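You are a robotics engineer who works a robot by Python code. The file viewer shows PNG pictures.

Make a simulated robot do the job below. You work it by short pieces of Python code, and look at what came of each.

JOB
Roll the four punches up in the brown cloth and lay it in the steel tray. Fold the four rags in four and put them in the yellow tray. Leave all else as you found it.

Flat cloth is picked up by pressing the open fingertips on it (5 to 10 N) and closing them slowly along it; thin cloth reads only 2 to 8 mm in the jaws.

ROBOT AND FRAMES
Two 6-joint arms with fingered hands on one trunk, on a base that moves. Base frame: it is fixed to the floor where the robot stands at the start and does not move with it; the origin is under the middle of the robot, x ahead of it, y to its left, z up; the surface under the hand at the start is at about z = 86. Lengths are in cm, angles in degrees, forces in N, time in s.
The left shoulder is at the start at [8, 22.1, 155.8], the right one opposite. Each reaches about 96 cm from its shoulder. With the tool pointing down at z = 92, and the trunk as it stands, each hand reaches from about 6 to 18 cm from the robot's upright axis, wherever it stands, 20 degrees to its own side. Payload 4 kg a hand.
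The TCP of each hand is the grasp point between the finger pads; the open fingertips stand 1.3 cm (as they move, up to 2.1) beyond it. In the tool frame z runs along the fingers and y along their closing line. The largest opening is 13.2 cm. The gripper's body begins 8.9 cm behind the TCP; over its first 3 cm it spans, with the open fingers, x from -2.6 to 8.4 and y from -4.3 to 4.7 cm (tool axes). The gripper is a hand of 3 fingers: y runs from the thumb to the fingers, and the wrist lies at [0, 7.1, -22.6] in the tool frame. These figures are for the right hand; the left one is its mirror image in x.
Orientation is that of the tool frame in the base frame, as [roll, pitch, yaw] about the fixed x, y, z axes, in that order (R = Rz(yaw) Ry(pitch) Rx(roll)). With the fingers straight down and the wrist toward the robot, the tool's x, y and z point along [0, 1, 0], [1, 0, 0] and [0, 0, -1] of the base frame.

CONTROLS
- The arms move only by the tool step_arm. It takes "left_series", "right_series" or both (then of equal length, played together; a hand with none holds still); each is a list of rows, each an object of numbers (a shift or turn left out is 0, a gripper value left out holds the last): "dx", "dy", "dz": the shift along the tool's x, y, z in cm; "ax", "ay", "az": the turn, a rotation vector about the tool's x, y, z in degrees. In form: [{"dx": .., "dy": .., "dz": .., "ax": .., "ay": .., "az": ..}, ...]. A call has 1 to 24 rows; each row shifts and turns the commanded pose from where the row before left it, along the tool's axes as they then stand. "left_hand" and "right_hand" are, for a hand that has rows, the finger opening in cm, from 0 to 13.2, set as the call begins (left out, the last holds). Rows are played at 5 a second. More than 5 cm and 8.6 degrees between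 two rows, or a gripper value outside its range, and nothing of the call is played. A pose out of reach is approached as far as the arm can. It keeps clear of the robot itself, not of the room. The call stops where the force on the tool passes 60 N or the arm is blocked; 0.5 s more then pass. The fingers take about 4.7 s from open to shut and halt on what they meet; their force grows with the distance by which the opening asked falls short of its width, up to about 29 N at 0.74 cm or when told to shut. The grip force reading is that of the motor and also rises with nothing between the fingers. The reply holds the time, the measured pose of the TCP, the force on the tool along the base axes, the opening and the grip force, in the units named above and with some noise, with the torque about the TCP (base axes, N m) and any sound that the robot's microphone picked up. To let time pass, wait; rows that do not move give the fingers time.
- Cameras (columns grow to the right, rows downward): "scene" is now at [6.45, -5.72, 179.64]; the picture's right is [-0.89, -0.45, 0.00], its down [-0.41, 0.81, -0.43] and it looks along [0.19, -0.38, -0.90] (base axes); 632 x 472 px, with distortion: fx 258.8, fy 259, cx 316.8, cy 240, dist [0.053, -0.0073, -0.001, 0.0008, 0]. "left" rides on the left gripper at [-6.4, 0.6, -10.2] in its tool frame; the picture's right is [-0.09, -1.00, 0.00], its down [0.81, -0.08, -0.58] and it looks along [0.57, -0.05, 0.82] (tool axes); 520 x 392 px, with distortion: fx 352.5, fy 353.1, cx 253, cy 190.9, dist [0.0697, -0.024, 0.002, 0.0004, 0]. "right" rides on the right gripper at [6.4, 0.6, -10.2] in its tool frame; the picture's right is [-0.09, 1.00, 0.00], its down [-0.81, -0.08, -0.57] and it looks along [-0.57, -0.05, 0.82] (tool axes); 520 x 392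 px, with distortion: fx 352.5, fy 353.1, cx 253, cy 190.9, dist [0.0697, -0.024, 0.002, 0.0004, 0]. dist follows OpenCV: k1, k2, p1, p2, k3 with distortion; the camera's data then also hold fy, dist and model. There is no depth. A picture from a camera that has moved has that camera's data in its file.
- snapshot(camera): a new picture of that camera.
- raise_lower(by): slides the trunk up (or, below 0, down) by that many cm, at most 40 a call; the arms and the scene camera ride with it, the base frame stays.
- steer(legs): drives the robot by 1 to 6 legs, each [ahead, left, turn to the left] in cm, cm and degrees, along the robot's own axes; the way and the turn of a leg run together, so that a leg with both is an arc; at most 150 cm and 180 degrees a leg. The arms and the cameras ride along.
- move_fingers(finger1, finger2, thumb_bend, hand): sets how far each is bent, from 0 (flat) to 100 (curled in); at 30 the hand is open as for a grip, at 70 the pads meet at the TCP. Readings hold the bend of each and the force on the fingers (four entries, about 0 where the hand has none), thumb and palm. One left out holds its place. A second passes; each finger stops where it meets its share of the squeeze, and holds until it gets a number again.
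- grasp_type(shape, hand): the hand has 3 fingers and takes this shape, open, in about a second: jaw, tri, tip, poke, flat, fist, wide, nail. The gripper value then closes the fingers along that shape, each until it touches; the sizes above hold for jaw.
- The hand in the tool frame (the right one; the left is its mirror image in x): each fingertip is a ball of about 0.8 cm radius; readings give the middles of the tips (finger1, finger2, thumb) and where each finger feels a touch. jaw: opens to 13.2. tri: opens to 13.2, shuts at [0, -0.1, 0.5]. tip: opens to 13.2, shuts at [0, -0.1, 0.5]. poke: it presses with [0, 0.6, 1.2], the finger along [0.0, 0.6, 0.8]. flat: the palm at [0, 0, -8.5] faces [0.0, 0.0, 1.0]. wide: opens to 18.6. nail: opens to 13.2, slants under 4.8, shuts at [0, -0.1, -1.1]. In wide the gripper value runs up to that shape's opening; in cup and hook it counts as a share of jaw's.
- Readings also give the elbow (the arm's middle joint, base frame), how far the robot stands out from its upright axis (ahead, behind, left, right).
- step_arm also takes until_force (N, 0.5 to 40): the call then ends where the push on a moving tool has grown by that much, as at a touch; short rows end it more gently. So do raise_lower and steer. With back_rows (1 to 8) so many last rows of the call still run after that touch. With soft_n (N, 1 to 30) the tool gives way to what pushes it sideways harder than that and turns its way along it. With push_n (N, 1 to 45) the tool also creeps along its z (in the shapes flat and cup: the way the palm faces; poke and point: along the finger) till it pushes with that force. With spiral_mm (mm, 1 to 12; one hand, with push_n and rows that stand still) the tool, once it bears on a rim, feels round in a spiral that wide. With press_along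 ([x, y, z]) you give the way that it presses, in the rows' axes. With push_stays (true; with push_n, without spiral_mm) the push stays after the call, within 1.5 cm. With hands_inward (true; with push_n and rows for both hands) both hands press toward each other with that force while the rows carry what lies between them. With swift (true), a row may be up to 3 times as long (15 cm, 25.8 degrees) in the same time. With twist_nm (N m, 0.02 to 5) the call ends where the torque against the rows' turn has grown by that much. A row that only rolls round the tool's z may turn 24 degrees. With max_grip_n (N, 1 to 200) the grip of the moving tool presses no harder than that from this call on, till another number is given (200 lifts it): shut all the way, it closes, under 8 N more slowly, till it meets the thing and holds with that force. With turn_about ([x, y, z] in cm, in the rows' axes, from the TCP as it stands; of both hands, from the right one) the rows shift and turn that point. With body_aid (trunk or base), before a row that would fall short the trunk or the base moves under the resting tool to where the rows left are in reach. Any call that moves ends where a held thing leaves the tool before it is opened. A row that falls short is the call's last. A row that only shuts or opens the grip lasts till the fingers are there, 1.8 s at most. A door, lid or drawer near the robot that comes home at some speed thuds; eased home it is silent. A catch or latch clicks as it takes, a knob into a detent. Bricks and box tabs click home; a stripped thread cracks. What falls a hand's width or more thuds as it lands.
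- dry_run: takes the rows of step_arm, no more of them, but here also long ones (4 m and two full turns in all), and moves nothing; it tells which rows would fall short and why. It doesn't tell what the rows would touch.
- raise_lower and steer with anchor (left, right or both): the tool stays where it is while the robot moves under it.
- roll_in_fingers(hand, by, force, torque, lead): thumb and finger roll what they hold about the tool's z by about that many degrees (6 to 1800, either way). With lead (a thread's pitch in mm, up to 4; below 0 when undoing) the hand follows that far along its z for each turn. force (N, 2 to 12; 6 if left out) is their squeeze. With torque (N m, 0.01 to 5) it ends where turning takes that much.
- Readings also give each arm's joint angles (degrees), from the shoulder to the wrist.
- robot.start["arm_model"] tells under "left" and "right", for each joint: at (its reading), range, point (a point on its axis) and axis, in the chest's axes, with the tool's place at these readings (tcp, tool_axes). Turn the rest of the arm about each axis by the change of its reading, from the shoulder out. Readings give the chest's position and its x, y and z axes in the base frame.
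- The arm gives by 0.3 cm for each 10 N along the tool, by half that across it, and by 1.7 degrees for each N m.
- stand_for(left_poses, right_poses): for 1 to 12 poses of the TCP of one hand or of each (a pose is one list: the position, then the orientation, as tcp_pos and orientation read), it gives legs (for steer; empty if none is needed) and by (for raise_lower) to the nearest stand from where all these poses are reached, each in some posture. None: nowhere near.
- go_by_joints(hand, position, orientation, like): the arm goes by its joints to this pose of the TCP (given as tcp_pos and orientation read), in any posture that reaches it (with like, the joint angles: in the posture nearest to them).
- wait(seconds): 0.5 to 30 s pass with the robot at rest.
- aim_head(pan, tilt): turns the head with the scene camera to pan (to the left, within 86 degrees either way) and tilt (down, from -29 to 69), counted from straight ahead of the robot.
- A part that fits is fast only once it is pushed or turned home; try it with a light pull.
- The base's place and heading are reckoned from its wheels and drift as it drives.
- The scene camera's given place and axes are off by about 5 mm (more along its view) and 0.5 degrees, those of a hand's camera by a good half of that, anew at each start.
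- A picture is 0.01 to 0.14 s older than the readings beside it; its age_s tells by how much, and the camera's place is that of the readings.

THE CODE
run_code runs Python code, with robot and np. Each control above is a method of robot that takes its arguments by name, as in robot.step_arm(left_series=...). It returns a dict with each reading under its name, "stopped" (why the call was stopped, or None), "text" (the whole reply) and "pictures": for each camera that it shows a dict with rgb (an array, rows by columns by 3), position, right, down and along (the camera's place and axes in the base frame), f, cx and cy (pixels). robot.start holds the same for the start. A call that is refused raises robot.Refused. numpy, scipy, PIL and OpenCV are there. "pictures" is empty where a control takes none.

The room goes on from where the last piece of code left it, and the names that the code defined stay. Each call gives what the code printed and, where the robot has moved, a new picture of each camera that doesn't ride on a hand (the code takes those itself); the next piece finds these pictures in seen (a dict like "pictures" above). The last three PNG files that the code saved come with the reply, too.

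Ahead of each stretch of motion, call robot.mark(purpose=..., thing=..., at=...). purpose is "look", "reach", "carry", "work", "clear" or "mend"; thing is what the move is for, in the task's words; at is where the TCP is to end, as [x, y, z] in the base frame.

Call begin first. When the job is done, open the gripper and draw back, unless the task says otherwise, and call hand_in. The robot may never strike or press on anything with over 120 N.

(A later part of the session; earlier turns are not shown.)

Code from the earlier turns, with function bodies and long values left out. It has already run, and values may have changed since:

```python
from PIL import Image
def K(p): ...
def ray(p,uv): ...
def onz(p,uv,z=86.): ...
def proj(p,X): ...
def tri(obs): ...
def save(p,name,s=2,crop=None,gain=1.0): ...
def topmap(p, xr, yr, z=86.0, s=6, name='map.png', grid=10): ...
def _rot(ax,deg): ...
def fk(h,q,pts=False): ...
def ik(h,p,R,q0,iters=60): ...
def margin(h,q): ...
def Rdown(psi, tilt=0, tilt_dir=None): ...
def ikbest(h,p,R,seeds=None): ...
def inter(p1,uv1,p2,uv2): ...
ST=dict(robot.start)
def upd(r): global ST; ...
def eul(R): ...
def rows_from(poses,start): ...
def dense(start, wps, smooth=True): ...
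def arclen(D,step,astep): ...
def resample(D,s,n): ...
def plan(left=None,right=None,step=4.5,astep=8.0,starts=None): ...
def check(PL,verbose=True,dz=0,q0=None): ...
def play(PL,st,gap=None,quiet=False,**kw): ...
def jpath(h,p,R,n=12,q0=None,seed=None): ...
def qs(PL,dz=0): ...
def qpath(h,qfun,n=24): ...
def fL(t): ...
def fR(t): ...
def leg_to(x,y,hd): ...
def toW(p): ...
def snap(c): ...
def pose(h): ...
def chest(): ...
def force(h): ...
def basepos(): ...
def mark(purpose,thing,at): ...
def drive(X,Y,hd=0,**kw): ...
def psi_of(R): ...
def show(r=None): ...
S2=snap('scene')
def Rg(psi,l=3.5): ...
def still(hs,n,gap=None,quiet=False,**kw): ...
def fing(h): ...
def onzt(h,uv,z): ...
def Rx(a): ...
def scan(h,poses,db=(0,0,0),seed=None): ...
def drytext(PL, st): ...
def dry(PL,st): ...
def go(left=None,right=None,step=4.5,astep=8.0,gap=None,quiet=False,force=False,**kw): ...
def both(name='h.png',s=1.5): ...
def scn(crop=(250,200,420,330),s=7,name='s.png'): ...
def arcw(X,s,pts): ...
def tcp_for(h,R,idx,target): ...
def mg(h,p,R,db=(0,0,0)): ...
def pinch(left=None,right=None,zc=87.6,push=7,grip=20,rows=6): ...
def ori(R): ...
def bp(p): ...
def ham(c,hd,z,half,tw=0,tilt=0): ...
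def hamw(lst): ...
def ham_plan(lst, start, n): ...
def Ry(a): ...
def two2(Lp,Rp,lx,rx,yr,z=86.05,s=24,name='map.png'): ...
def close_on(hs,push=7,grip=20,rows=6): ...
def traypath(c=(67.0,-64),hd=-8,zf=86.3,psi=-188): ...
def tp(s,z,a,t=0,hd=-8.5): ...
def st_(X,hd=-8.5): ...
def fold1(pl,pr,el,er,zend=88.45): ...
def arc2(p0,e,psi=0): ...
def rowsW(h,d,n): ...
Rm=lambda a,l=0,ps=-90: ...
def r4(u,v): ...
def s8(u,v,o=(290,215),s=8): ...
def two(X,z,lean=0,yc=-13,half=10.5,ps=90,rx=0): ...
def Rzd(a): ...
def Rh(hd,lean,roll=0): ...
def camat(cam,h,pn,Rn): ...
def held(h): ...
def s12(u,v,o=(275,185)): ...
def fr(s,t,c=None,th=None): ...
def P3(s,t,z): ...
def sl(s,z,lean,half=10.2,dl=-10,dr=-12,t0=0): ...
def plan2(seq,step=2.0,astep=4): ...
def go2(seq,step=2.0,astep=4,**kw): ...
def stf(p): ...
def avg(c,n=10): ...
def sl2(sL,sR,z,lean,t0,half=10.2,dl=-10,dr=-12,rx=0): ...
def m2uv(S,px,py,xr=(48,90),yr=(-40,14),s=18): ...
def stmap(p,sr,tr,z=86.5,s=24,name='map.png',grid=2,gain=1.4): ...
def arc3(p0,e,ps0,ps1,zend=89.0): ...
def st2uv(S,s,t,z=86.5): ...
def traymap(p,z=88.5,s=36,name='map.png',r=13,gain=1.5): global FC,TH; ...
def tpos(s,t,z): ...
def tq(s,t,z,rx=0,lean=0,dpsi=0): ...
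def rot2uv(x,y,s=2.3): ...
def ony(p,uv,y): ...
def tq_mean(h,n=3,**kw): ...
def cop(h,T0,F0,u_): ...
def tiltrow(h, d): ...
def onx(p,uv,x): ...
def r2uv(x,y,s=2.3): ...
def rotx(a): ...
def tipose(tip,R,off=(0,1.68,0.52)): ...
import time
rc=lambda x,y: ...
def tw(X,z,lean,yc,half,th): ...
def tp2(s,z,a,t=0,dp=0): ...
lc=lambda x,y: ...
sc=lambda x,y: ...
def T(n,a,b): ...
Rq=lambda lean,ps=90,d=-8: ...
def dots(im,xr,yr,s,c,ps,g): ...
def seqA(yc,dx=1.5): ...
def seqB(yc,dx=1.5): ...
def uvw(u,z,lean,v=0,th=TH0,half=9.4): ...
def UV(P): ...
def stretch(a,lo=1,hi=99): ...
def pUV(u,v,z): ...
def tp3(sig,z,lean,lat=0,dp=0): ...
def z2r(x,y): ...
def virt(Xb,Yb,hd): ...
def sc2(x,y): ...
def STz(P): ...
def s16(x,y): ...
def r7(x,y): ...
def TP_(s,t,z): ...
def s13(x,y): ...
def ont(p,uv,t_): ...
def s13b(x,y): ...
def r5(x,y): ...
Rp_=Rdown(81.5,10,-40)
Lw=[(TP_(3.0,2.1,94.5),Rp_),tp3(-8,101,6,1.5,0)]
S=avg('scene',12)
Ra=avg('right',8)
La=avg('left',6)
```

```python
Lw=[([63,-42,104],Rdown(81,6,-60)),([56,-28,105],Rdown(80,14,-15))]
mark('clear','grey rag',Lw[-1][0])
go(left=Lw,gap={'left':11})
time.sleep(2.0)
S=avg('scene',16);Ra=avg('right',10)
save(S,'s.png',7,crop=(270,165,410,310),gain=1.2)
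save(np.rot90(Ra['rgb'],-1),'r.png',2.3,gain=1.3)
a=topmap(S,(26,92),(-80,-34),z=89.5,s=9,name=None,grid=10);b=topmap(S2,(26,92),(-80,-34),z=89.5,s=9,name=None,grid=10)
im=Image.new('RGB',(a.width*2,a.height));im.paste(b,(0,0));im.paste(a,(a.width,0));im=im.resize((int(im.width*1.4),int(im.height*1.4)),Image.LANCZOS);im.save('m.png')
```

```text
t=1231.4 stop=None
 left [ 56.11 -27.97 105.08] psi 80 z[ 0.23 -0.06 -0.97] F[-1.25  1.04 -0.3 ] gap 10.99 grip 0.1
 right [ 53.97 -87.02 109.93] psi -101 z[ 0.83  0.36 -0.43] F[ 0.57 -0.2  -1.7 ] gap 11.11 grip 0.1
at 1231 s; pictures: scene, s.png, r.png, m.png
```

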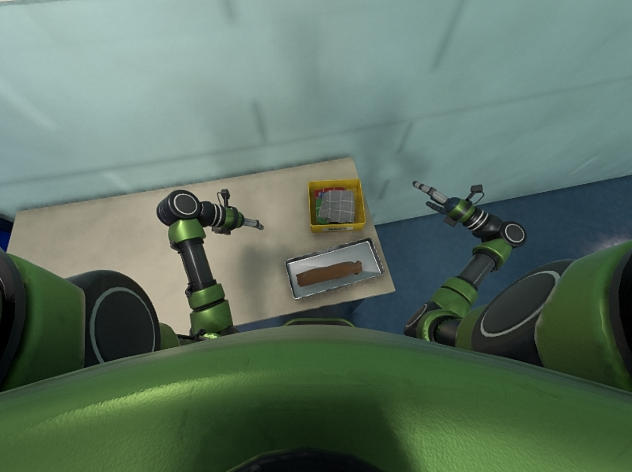

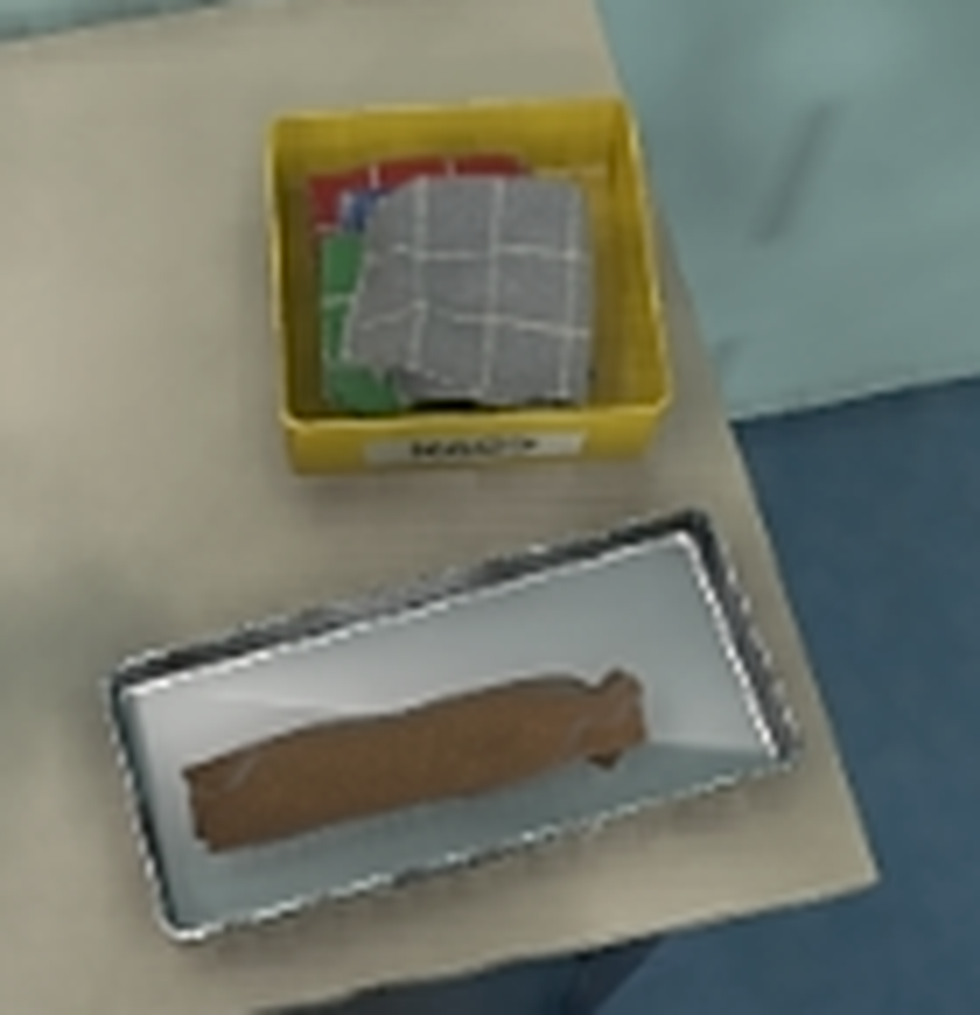

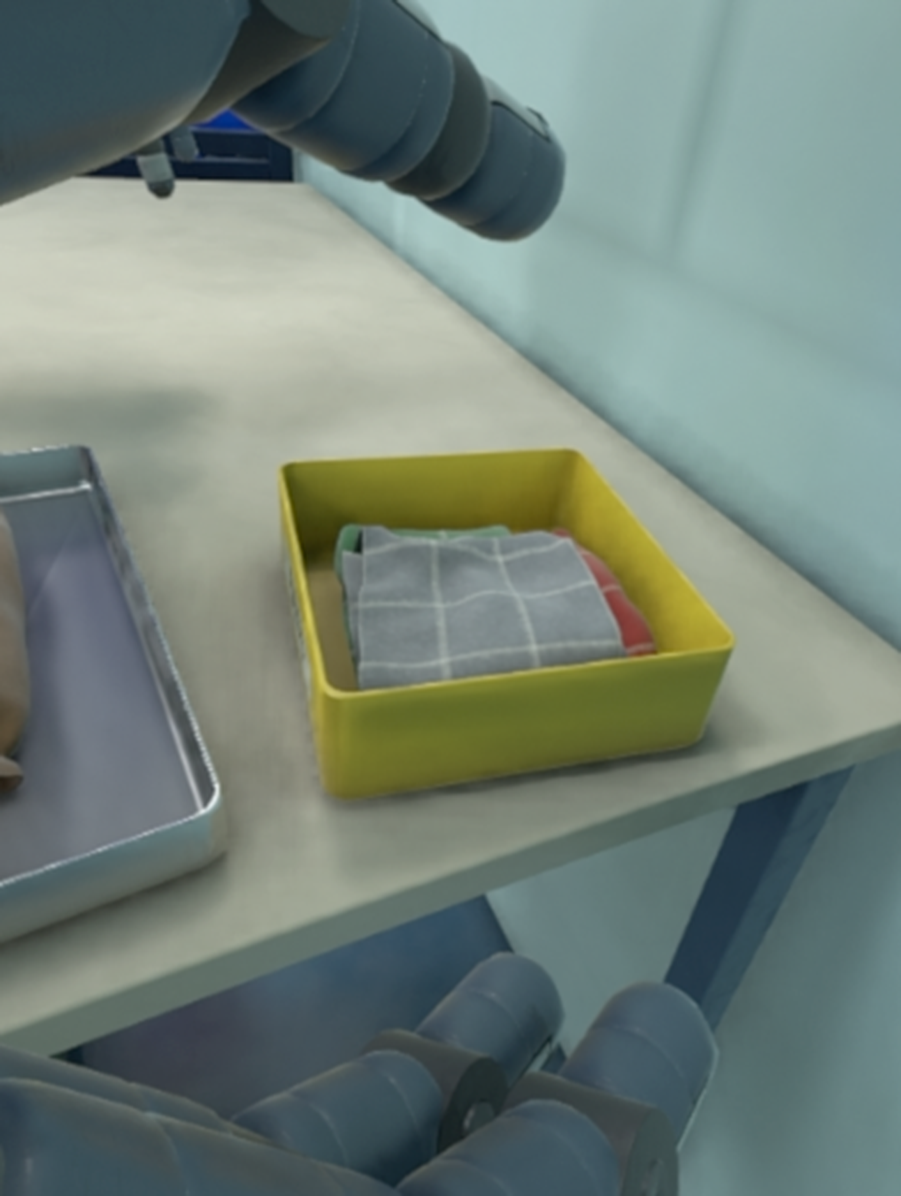

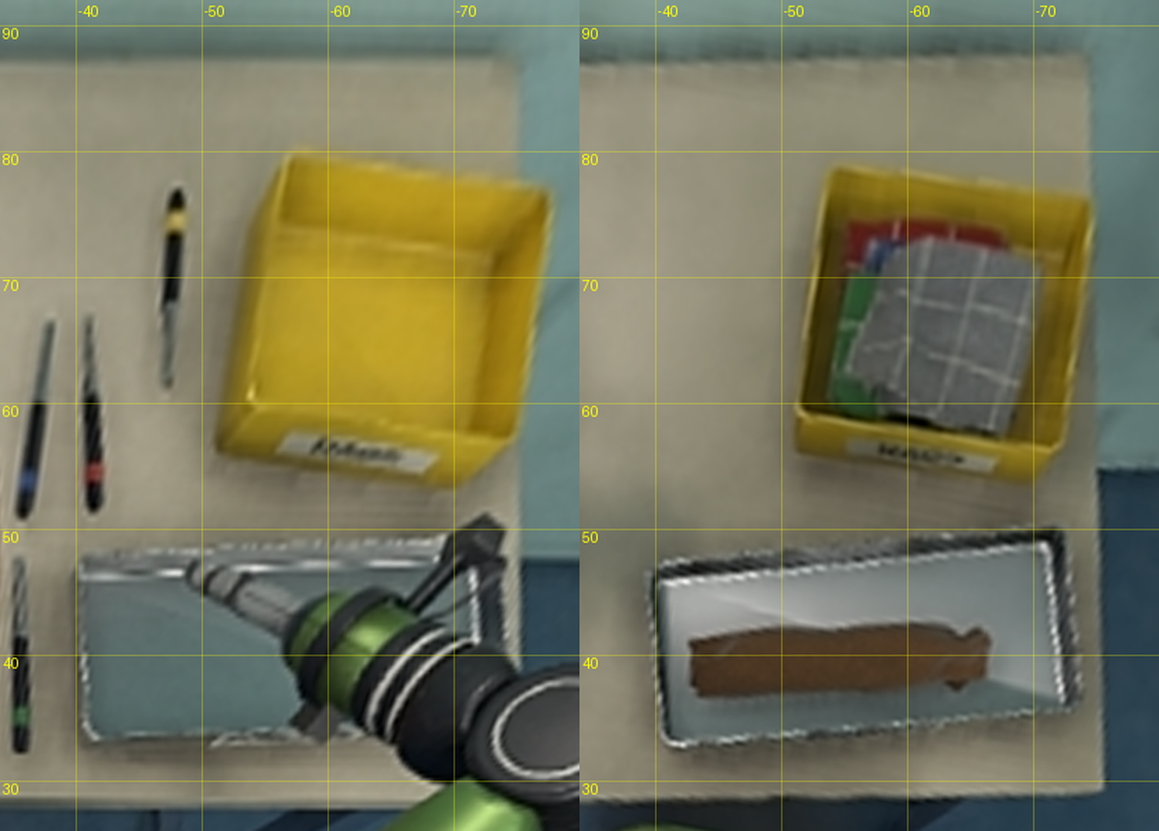

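Request:
hand_in()

```text
Handed in.
```

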